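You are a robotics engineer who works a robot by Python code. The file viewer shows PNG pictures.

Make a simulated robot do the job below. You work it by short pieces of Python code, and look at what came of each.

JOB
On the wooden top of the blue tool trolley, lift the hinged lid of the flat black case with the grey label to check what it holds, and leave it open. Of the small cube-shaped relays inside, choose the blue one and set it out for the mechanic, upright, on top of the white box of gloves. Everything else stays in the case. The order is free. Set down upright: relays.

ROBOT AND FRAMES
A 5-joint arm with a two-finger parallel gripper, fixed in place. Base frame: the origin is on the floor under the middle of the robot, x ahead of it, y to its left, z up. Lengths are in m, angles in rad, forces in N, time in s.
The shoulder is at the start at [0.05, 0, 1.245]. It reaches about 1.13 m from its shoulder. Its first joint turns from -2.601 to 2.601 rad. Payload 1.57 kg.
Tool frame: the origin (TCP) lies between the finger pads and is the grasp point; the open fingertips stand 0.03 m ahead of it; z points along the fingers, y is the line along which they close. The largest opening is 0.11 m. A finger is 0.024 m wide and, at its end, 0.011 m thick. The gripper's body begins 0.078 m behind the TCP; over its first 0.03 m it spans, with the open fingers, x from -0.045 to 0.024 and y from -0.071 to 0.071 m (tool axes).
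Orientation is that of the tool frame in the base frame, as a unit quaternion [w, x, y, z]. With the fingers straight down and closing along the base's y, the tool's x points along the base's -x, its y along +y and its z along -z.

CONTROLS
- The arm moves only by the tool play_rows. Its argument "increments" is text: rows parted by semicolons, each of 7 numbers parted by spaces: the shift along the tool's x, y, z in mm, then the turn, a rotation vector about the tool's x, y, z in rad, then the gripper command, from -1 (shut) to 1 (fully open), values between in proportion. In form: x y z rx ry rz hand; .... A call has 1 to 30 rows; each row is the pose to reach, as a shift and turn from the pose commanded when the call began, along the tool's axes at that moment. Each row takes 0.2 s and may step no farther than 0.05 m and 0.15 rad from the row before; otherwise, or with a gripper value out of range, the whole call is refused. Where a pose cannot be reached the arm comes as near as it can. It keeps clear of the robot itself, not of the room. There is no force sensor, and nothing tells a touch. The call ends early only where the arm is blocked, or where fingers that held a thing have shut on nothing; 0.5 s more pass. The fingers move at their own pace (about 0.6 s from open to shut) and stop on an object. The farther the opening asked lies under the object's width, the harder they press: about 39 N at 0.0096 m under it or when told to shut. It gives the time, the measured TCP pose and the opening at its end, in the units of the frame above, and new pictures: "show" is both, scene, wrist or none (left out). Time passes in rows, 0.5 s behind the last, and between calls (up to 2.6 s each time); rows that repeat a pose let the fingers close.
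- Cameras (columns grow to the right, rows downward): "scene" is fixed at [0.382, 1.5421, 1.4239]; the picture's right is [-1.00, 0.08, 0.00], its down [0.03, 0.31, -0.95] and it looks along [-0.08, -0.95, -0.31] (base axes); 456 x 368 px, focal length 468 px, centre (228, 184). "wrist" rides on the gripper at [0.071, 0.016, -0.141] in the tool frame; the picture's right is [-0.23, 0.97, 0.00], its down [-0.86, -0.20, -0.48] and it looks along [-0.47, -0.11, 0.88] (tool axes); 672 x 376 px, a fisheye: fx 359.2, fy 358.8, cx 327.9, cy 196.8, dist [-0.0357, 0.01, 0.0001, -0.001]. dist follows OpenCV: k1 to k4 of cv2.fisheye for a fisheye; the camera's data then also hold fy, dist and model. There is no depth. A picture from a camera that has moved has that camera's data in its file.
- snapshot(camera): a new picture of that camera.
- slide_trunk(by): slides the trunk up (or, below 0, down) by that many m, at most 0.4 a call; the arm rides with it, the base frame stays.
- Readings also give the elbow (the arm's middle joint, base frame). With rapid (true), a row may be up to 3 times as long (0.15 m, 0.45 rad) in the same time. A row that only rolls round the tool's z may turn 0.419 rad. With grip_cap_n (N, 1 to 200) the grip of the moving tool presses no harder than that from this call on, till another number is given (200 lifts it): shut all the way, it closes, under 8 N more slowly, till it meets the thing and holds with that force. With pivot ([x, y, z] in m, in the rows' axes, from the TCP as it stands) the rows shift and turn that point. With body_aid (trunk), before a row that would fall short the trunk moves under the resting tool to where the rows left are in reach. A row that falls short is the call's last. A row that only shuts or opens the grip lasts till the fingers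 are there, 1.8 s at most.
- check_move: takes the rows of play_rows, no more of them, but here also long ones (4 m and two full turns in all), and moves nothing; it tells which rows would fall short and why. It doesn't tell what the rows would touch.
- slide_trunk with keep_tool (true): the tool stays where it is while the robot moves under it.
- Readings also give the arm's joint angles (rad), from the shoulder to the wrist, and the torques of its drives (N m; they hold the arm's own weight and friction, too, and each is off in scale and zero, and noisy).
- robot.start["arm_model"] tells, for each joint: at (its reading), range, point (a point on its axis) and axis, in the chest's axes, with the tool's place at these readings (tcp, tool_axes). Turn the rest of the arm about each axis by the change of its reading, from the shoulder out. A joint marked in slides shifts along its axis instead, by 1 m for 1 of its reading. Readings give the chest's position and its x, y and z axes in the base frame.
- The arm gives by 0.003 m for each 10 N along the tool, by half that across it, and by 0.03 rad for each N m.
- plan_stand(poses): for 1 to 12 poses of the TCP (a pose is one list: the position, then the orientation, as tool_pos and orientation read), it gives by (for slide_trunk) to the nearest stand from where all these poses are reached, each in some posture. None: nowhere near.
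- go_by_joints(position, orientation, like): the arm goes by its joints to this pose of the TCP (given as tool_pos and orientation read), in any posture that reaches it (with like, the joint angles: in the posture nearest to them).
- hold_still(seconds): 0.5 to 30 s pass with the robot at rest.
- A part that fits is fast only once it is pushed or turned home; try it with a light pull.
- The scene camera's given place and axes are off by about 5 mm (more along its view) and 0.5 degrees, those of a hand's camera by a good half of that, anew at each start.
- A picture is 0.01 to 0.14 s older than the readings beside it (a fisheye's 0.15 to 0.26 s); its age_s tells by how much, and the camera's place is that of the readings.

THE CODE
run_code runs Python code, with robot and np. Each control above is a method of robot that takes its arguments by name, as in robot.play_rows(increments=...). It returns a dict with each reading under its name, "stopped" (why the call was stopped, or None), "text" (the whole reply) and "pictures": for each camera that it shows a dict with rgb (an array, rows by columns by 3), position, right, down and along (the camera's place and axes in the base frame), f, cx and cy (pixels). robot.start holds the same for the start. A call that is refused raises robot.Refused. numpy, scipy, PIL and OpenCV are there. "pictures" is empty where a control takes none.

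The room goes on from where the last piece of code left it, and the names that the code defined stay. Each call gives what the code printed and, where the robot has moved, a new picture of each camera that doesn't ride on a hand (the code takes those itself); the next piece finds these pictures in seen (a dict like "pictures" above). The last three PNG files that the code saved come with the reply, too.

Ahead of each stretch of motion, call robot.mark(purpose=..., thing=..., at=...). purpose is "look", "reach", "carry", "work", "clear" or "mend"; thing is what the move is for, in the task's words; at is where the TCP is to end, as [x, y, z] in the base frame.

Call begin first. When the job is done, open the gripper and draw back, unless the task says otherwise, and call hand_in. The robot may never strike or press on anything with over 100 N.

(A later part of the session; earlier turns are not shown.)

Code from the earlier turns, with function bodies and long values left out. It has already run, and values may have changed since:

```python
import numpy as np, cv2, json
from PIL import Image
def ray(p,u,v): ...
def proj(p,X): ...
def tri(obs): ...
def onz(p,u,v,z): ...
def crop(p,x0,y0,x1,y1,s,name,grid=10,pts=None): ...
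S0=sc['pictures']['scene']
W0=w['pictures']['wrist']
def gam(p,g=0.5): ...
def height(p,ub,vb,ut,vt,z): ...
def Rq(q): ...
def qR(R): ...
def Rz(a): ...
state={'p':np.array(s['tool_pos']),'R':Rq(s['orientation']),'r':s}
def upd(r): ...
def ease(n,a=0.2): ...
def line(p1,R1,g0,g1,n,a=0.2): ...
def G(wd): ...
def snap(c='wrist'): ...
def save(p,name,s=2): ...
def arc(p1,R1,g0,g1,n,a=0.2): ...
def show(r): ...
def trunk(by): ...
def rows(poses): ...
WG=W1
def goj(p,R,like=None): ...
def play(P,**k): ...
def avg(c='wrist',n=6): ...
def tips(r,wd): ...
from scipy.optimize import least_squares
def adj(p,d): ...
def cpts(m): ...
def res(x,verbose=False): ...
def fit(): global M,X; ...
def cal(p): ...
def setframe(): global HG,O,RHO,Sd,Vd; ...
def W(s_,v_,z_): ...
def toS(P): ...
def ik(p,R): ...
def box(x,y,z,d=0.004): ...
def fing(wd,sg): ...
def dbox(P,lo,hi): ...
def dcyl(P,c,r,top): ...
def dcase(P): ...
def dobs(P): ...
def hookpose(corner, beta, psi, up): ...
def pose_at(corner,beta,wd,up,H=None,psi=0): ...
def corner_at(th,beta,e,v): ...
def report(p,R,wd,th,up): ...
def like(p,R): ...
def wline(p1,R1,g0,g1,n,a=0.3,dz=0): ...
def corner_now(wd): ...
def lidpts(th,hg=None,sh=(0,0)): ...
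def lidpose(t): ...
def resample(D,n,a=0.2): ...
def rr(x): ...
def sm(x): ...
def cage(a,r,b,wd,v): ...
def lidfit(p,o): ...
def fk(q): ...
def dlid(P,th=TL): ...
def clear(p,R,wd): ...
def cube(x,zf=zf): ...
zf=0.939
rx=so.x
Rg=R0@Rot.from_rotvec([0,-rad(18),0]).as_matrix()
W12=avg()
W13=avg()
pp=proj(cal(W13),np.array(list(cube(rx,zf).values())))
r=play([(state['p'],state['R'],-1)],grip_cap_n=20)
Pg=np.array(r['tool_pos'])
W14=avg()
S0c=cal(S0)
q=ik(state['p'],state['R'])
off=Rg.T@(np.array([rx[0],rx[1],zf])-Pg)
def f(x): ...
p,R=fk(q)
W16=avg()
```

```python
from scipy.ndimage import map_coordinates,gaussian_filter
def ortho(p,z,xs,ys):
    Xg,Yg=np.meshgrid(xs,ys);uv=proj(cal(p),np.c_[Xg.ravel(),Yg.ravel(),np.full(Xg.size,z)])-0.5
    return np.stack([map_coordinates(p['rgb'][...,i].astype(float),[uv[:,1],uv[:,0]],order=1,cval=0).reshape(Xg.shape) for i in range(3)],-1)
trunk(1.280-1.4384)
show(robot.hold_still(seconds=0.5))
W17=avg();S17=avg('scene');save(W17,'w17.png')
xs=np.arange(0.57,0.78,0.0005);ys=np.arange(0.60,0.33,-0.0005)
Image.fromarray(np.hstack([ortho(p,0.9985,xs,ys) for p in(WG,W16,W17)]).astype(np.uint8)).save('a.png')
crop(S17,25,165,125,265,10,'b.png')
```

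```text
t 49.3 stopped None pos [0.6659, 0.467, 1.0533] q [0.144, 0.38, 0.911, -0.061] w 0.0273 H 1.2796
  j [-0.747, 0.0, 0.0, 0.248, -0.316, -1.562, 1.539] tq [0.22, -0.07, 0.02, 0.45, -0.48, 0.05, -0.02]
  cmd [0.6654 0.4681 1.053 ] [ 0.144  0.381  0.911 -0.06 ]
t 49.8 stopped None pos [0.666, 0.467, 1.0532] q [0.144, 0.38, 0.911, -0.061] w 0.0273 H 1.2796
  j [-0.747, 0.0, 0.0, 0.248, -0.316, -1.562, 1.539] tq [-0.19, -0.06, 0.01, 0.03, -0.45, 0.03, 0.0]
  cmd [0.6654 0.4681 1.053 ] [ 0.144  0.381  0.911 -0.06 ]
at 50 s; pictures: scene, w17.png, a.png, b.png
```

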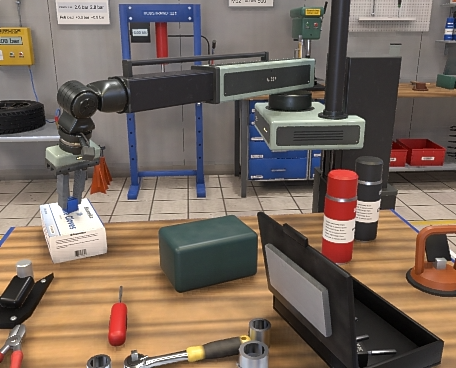

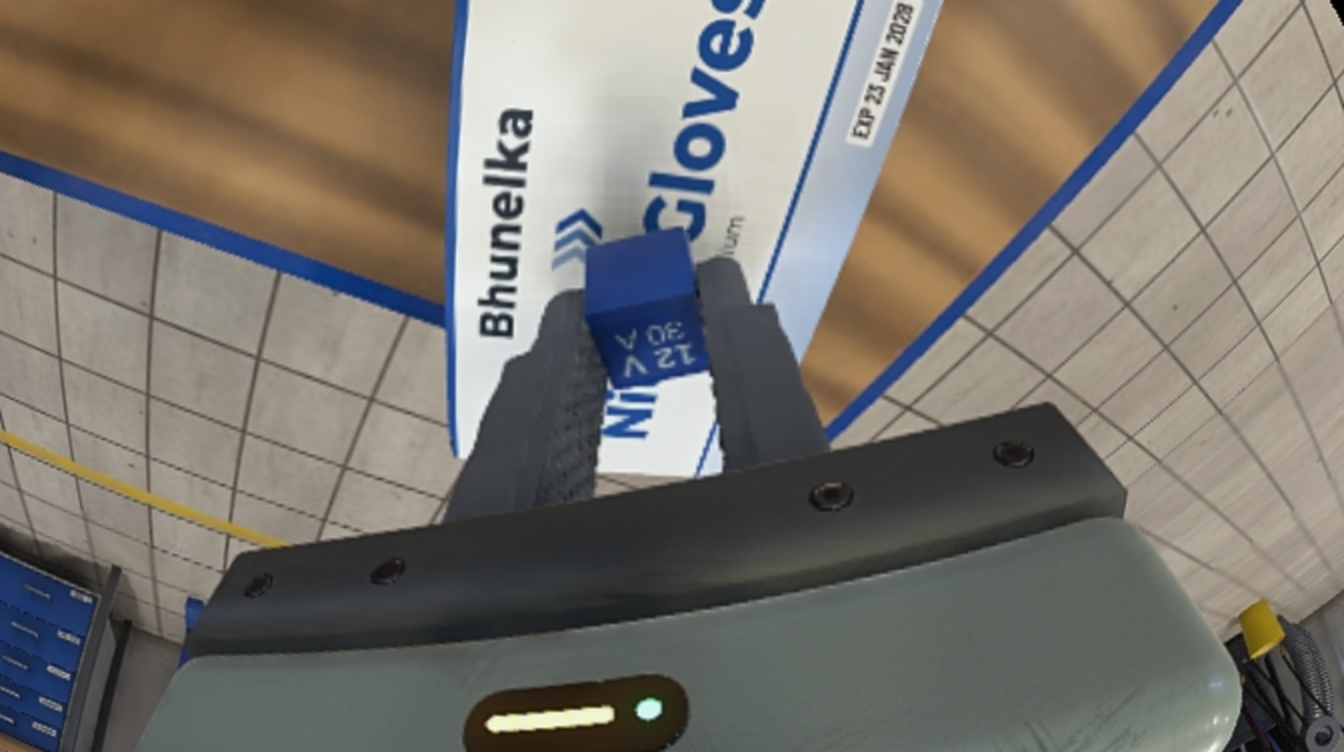

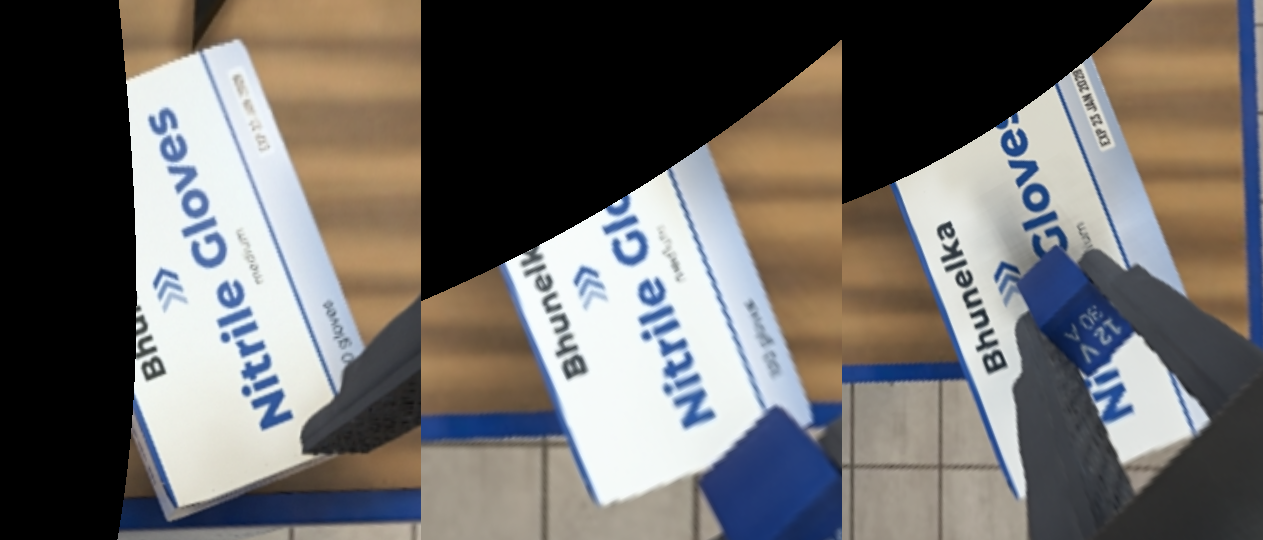

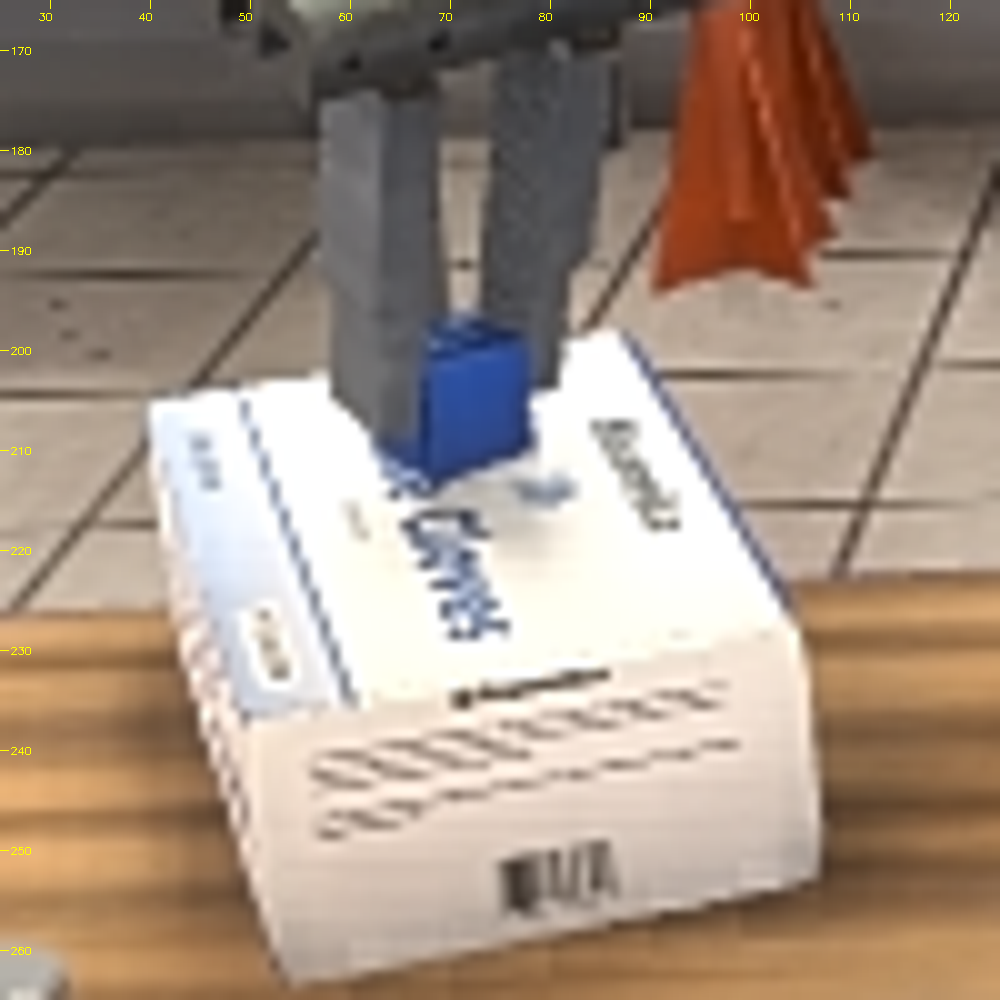

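```python
def match(A,B,cx,cy,h=22,sr=14):
    a=A[cy-h:cy+h,cx-h:cx+h].mean(-1).astype(np.float32);b=B[cy-h-sr:cy+h+sr,cx-h-sr:cx+h+sr].mean(-1).astype(np.float32)
    m=cv2.matchTemplate(b,a,cv2.TM_CCOEFF_NORMED);j,i=np.unravel_index(m.argmax(),m.shape)
    if not(0<i<2*sr and 0<j<2*sr): return (np.nan,np.nan)
    dx=(m[j,i-1]-m[j,i+1])/2/(m[j,i-1]-2*m[j,i]+m[j,i+1]);dy=(m[j-1,i]-m[j+1,i])/2/(m[j-1,i]-2*m[j,i]+m[j+1,i])
    return (round(float(i-sr+dx)/2,1),round(float(j-sr+dy)/2,1))
for z_ in (0.990,0.992,0.994,0.996,0.998,1.0):
    A,B,C_=[ortho(p,z_,xs,ys) for p in(W17,W16,WG)]
    print(z_,'16:',[match(A,B,*c_) for c_ in[(143,345,18),(125,290,18),(272,408,12)]],'G:',[match(A,C_,*c_) for c_ in[(185,185),(252,125,18),(272,408,12)]],'16-G',[match(B,C_,*c_) for c_ in[(225,300),(265,390)]])
crop(gam(W17,0.65),260,90,390,210,8,'a.png',grid=5)
o17={(-1,-1,1):(292,157.5),(-1,1,1):(349,145),(1,1,1):(357.5,184.5),(1,-1,1):(306.5,195.7),(-1,-1,0):(292.3,123.5),(-1,1,0):(342.8,112.3)}
for sz in (0.0275,0.028):
  so=least_squares(lambda x:np.concatenate([proj(cal(W17),cube([*x[:3],sz,x[3]],x[4])[k])[0]-uv for k,uv in o17.items()]),[0.67,0.46,-0.79,0.028,1.01]);print(so.x,so.fun.round(1))
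print(tri([(cal(S17),68,214),(cal(W17),342.8,112.3)]),tri([(cal(S17),78.6,210),(cal(W17),292.3,123.5)]))
```

```text
0.99 16: [(-0.5, -0.8), (-0.5, -0.2), (-1.2, -1.5)] G: [(-1.6, -6.1), (-2.0, -6.3), (nan, nan)] 16-G [(-0.6, -6.3), (-0.9, -6.2)]
0.992 16: [(-0.4, 0.0), (-0.3, 0.3), (-0.9, -0.4)] G: [(-1.0, -4.0), (-1.4, -4.3), (-1.8, -4.9)] 16-G [(-0.5, -4.6), (-0.7, -4.6)]
0.994 16: [(-0.1, 0.7), (-0.1, 0.9), (-0.5, 0.5)] G: [(-0.5, -1.8), (-0.7, -2.0), (-1.1, -2.5)] 16-G [(-0.3, -2.9), (-0.5, -3.0)]
0.996 16: [(0.0, 1.5), (0.1, 1.5), (0.1, 1.5)] G: [(-0.1, 0.3), (-0.0, -0.1), (-0.4, 0.1)] 16-G [(-0.2, -1.1), (-0.4, -1.3)]
0.998 16: [(0.3, 2.2), (0.2, 2.1), (0.9, 2.0)] G: [(0.5, 2.4), (0.6, 1.9), (0.3, 2.4)] 16-G [(-0.1, 0.6), (-0.4, 0.4)]
1.0 16: [(0.5, 3.0), (0.4, 2.7), (1.5, 3.0)] G: [(1.0, 4.5), (1.2, 3.9), (1.0, 5.0)] 16-G [(-0.0, 2.3), (-0.3, 2.0)]
[ 0.6725  0.4641 -0.7971  0.0282  1.0082] [ 0.  -0.3 -0.3 -0.   0.3  0.6  0.1 -0.2  0.1  0.  -0.2  0. ]
[ 0.6738  0.4623 -0.7971  0.0287  1.0053] [ 0.  -0.3 -0.3 -0.   0.3  0.6  0.1 -0.2  0.1  0.  -0.2  0. ]
(array([0.6706, 0.4849, 1.0106]), [0.001, 0.001]) (array([0.6502, 0.4671, 1.0127]), [0.0013, 0.0013])
at 50 s; pictures: a.png
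```

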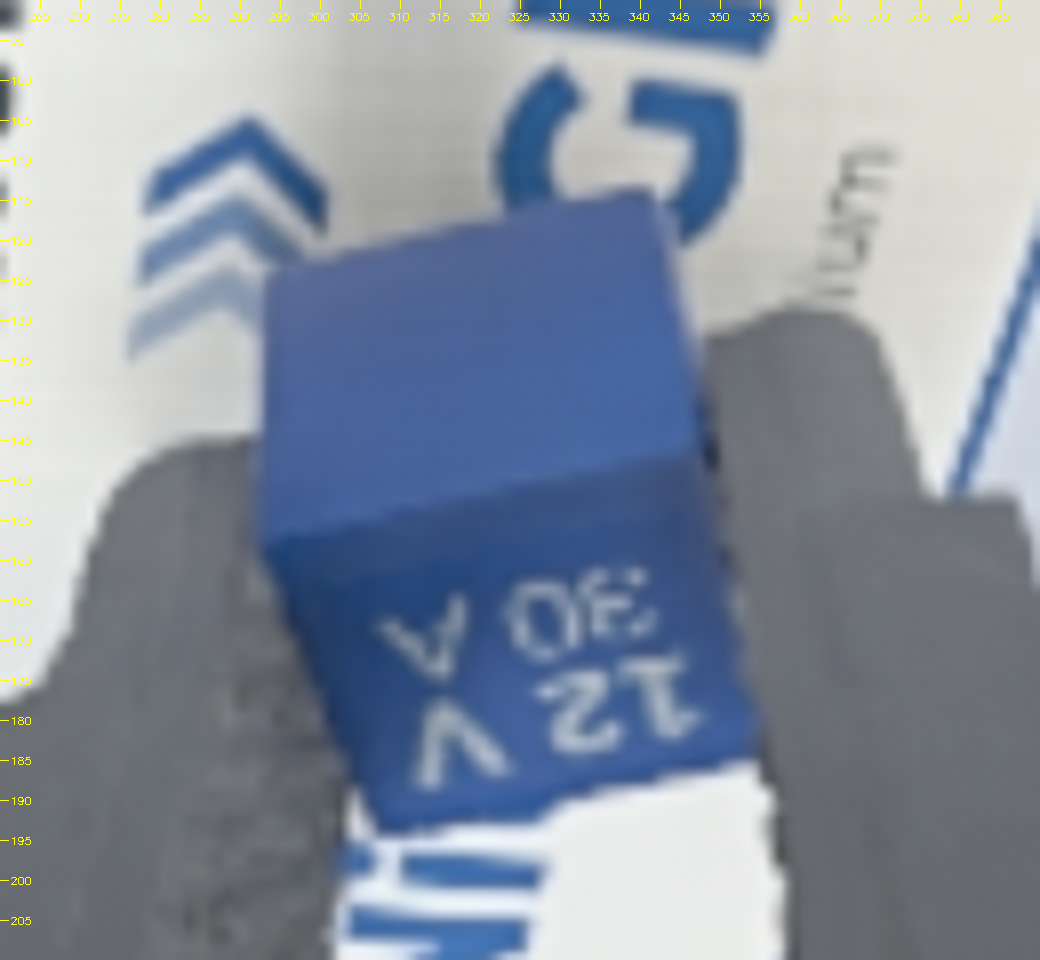

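```python
robot.mark(purpose='carry',thing='blue relay to the top of the white box of gloves',at=[0.666,0.467,1.039])
r=trunk(-0.014);print(r['text'])
W18=avg();S18=avg('scene')
crop(gam(W18,0.8),260,90,390,210,8,'a.png',grid=5)
crop(S18,25,165,125,265,10,'b.png')
```

```text
t 50.5 stopped None pos [0.6645, 0.4682, 1.0409] q [0.147, 0.381, 0.911, -0.06] w 0.0273 H 1.2659
  j [-0.747, 0.0, 0.0, 0.248, -0.319, -1.559, 1.539] tq [-0.05, -0.06, 0.02, -2.72, 1.11, -0.6, -0.04]
  cmd [0.6654 0.4681 1.039 ] [ 0.144  0.381  0.911 -0.06 ]
t: 50.5
tool_pos: [0.6645, 0.4682, 1.0409]
orientation: [0.147, 0.381, 0.911, -0.06]
grip_width: 0.0273
joint angles: [-0.747, 0.0, 0.0, 0.248, -0.319, -1.559, 1.539]
joint torques: [-0.05, -0.06, 0.02, -2.72, 1.11, -0.6, -0.04]
elbow: [0.5398, 0.4559, 1.2664]
trunk travel left (down, up): [-0.761, 0.209]
chest position: [-0.001, -0.0003, 1.2659]
chest axes: [[1.0, 0.0, 0.0009], [0.0, 1.0, 0.0006], [-0.0009, -0.0006, 1.0]]
at 50 s; pictures: scene, a.png, b.png
```

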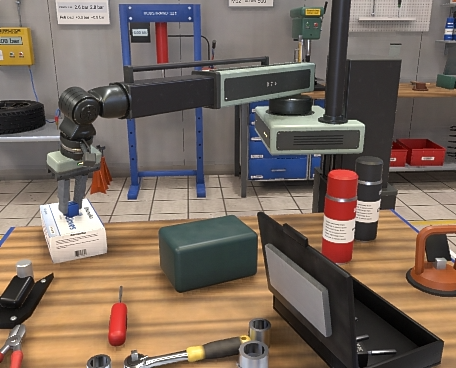

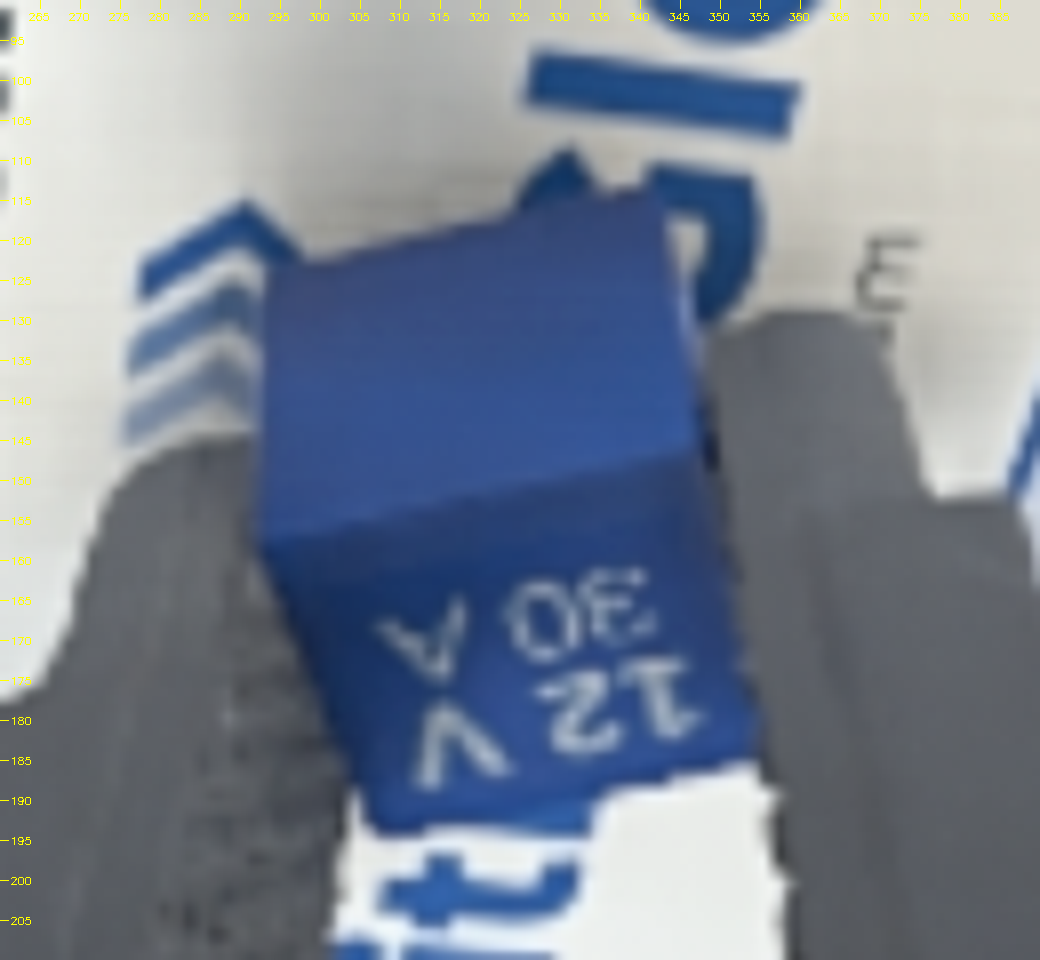

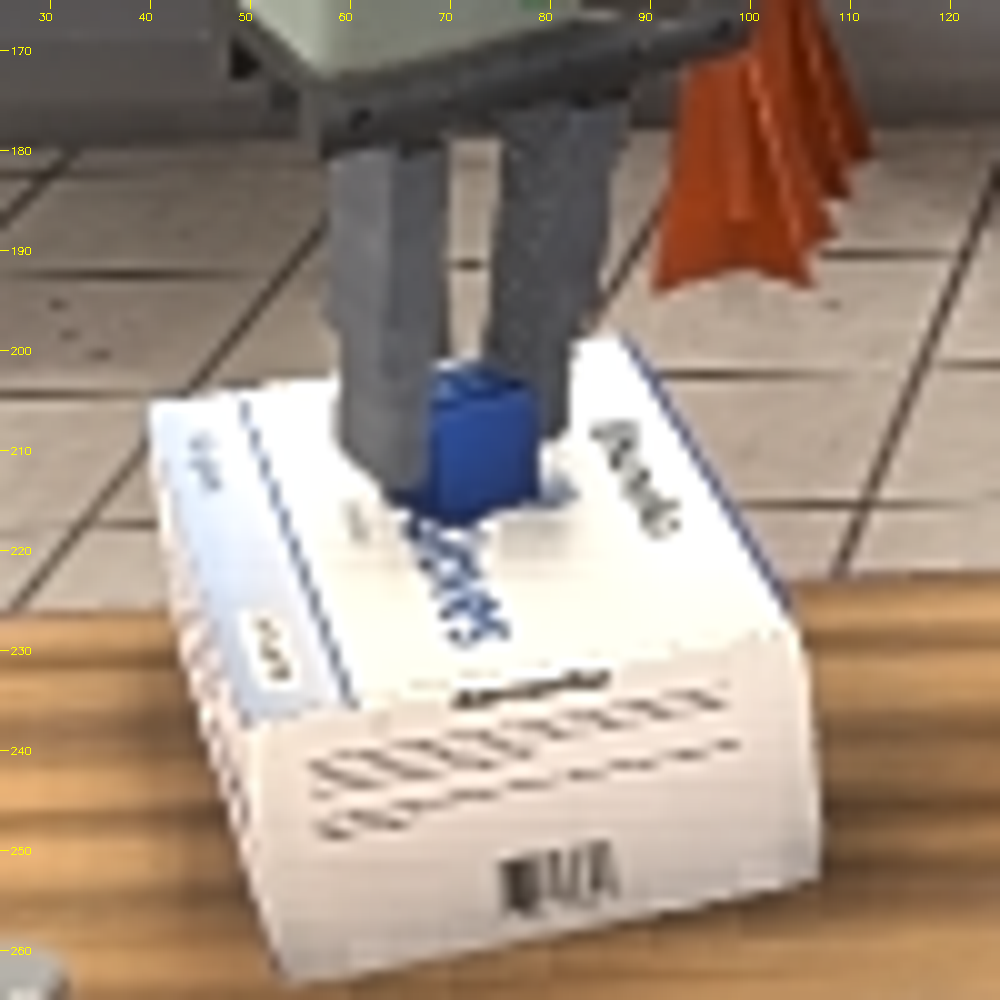

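```python
robot.mark(purpose='clear',thing='blue relay on the white box of gloves',at=[0.665,0.468,1.159])
r=robot.play_rows(increments="0 0 0 0 0 0 0.4");show(r)
if r['grip_width']>0.06:
    trunk(0.12)
W19=avg();S19=avg('scene');save(W19,'w19.png');save(S19,'s19.png',3)
d=np.abs(S19['rgb'].astype(int)-S0['rgb']).max(-1);Image.fromarray(np.clip(d*3,0,255).astype(np.uint8)).resize((912,736)).save('d.png')
```

```text
t 51.5 stopped None pos [0.6668, 0.4683, 1.0397] q [0.143, 0.379, 0.912, -0.062] w 0.0769 H 1.2659
  j [-0.745, 0.0, 0.0, 0.248, -0.312, -1.564, 1.534] tq [0.17, -0.05, 0.02, 0.51, -0.38, -0.01, 0.02]
  cmd [0.6654 0.4681 1.039 ] [ 0.144  0.381  0.911 -0.06 ]
t 53.4 stopped None pos [0.6651, 0.468, 1.1589] q [0.143, 0.379, 0.912, -0.062] w 0.0769 H 1.3864
  j [-0.745, 0.0, 0.0, 0.248, -0.312, -1.564, 1.534] tq [-0.3, -0.07, 0.03, 0.45, -0.48, -0.02, 0.03]
  cmd [0.6654 0.4681 1.159 ] [ 0.144  0.381  0.911 -0.06 ]
at 53 s; pictures: scene, w19.png, s19.png, d.png
```

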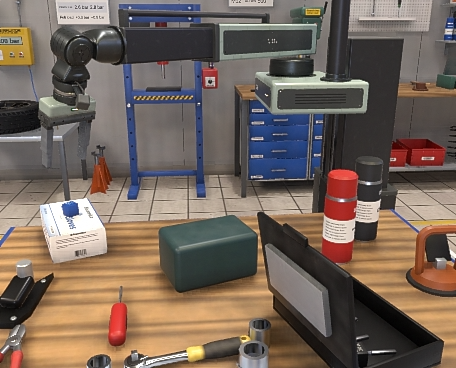

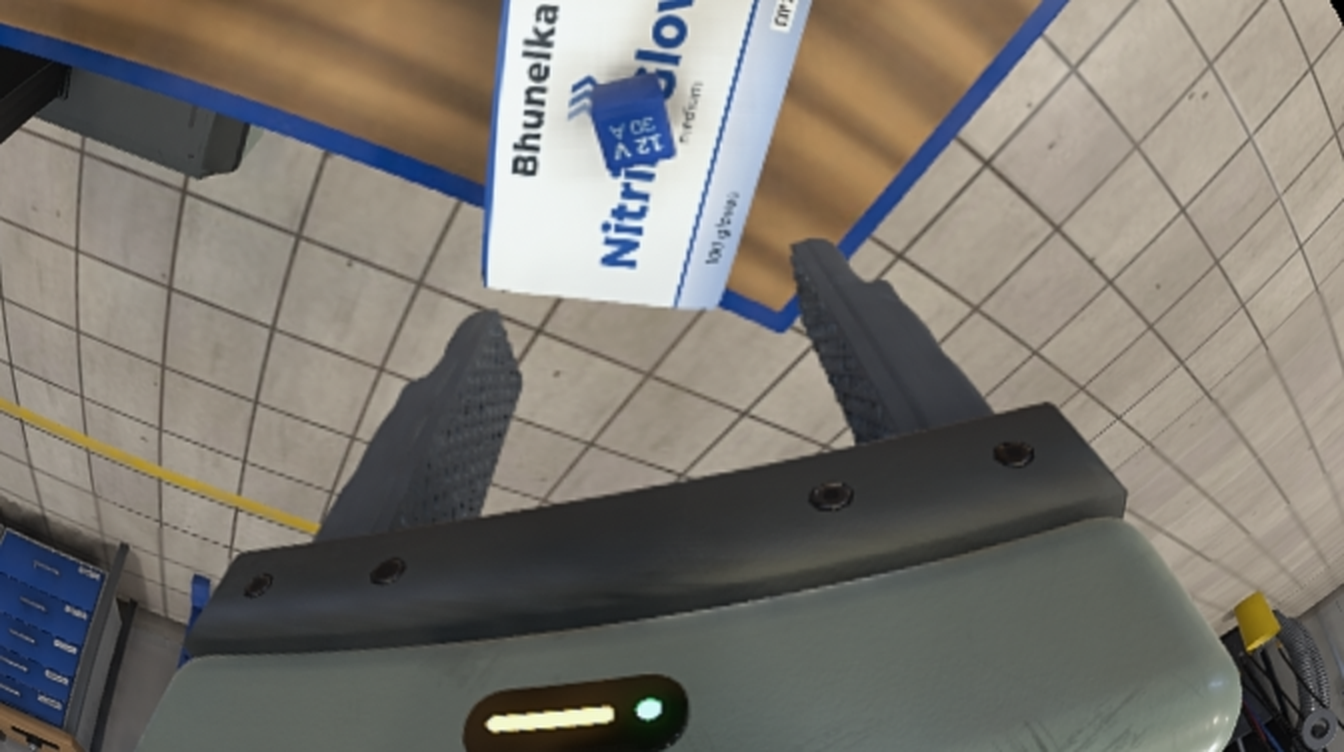

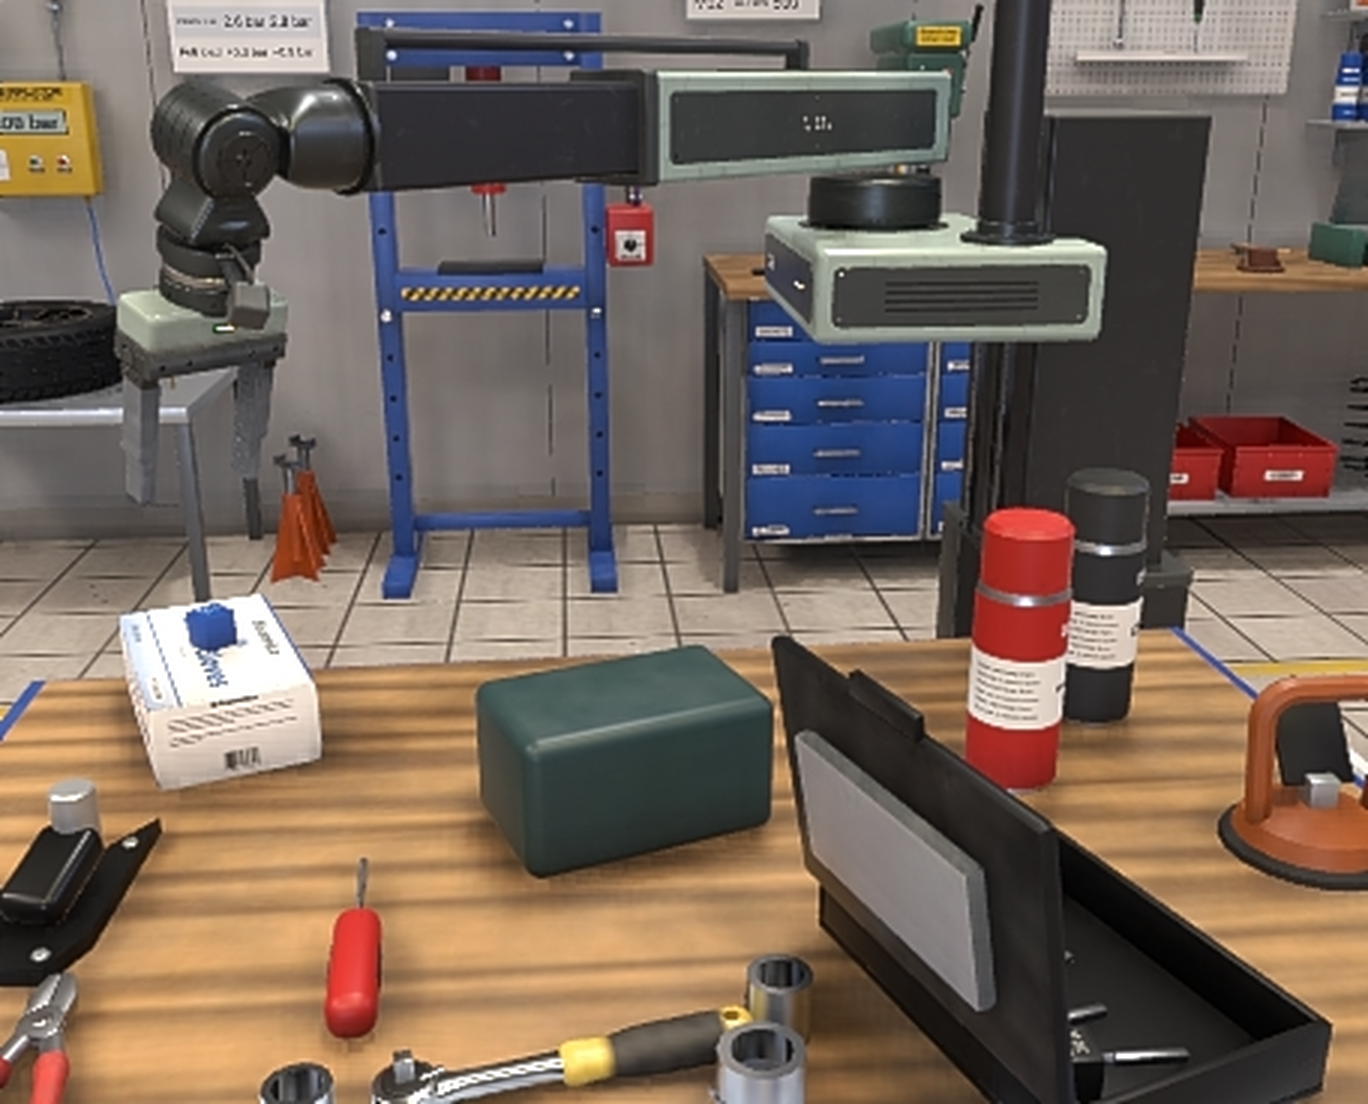

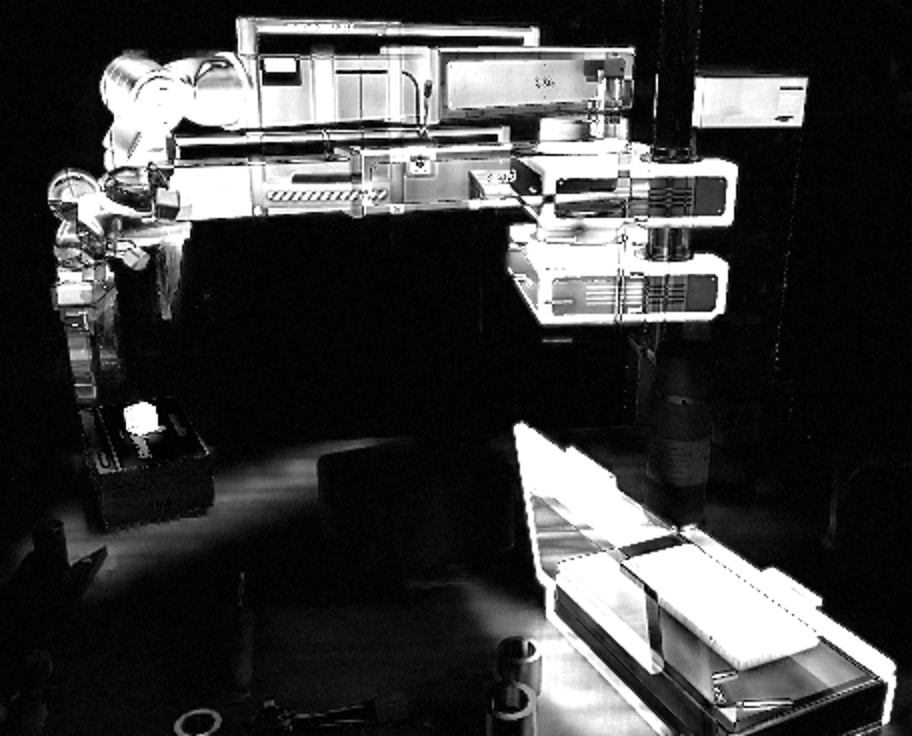

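Request:
hand_in()

```text
Handed in.
```

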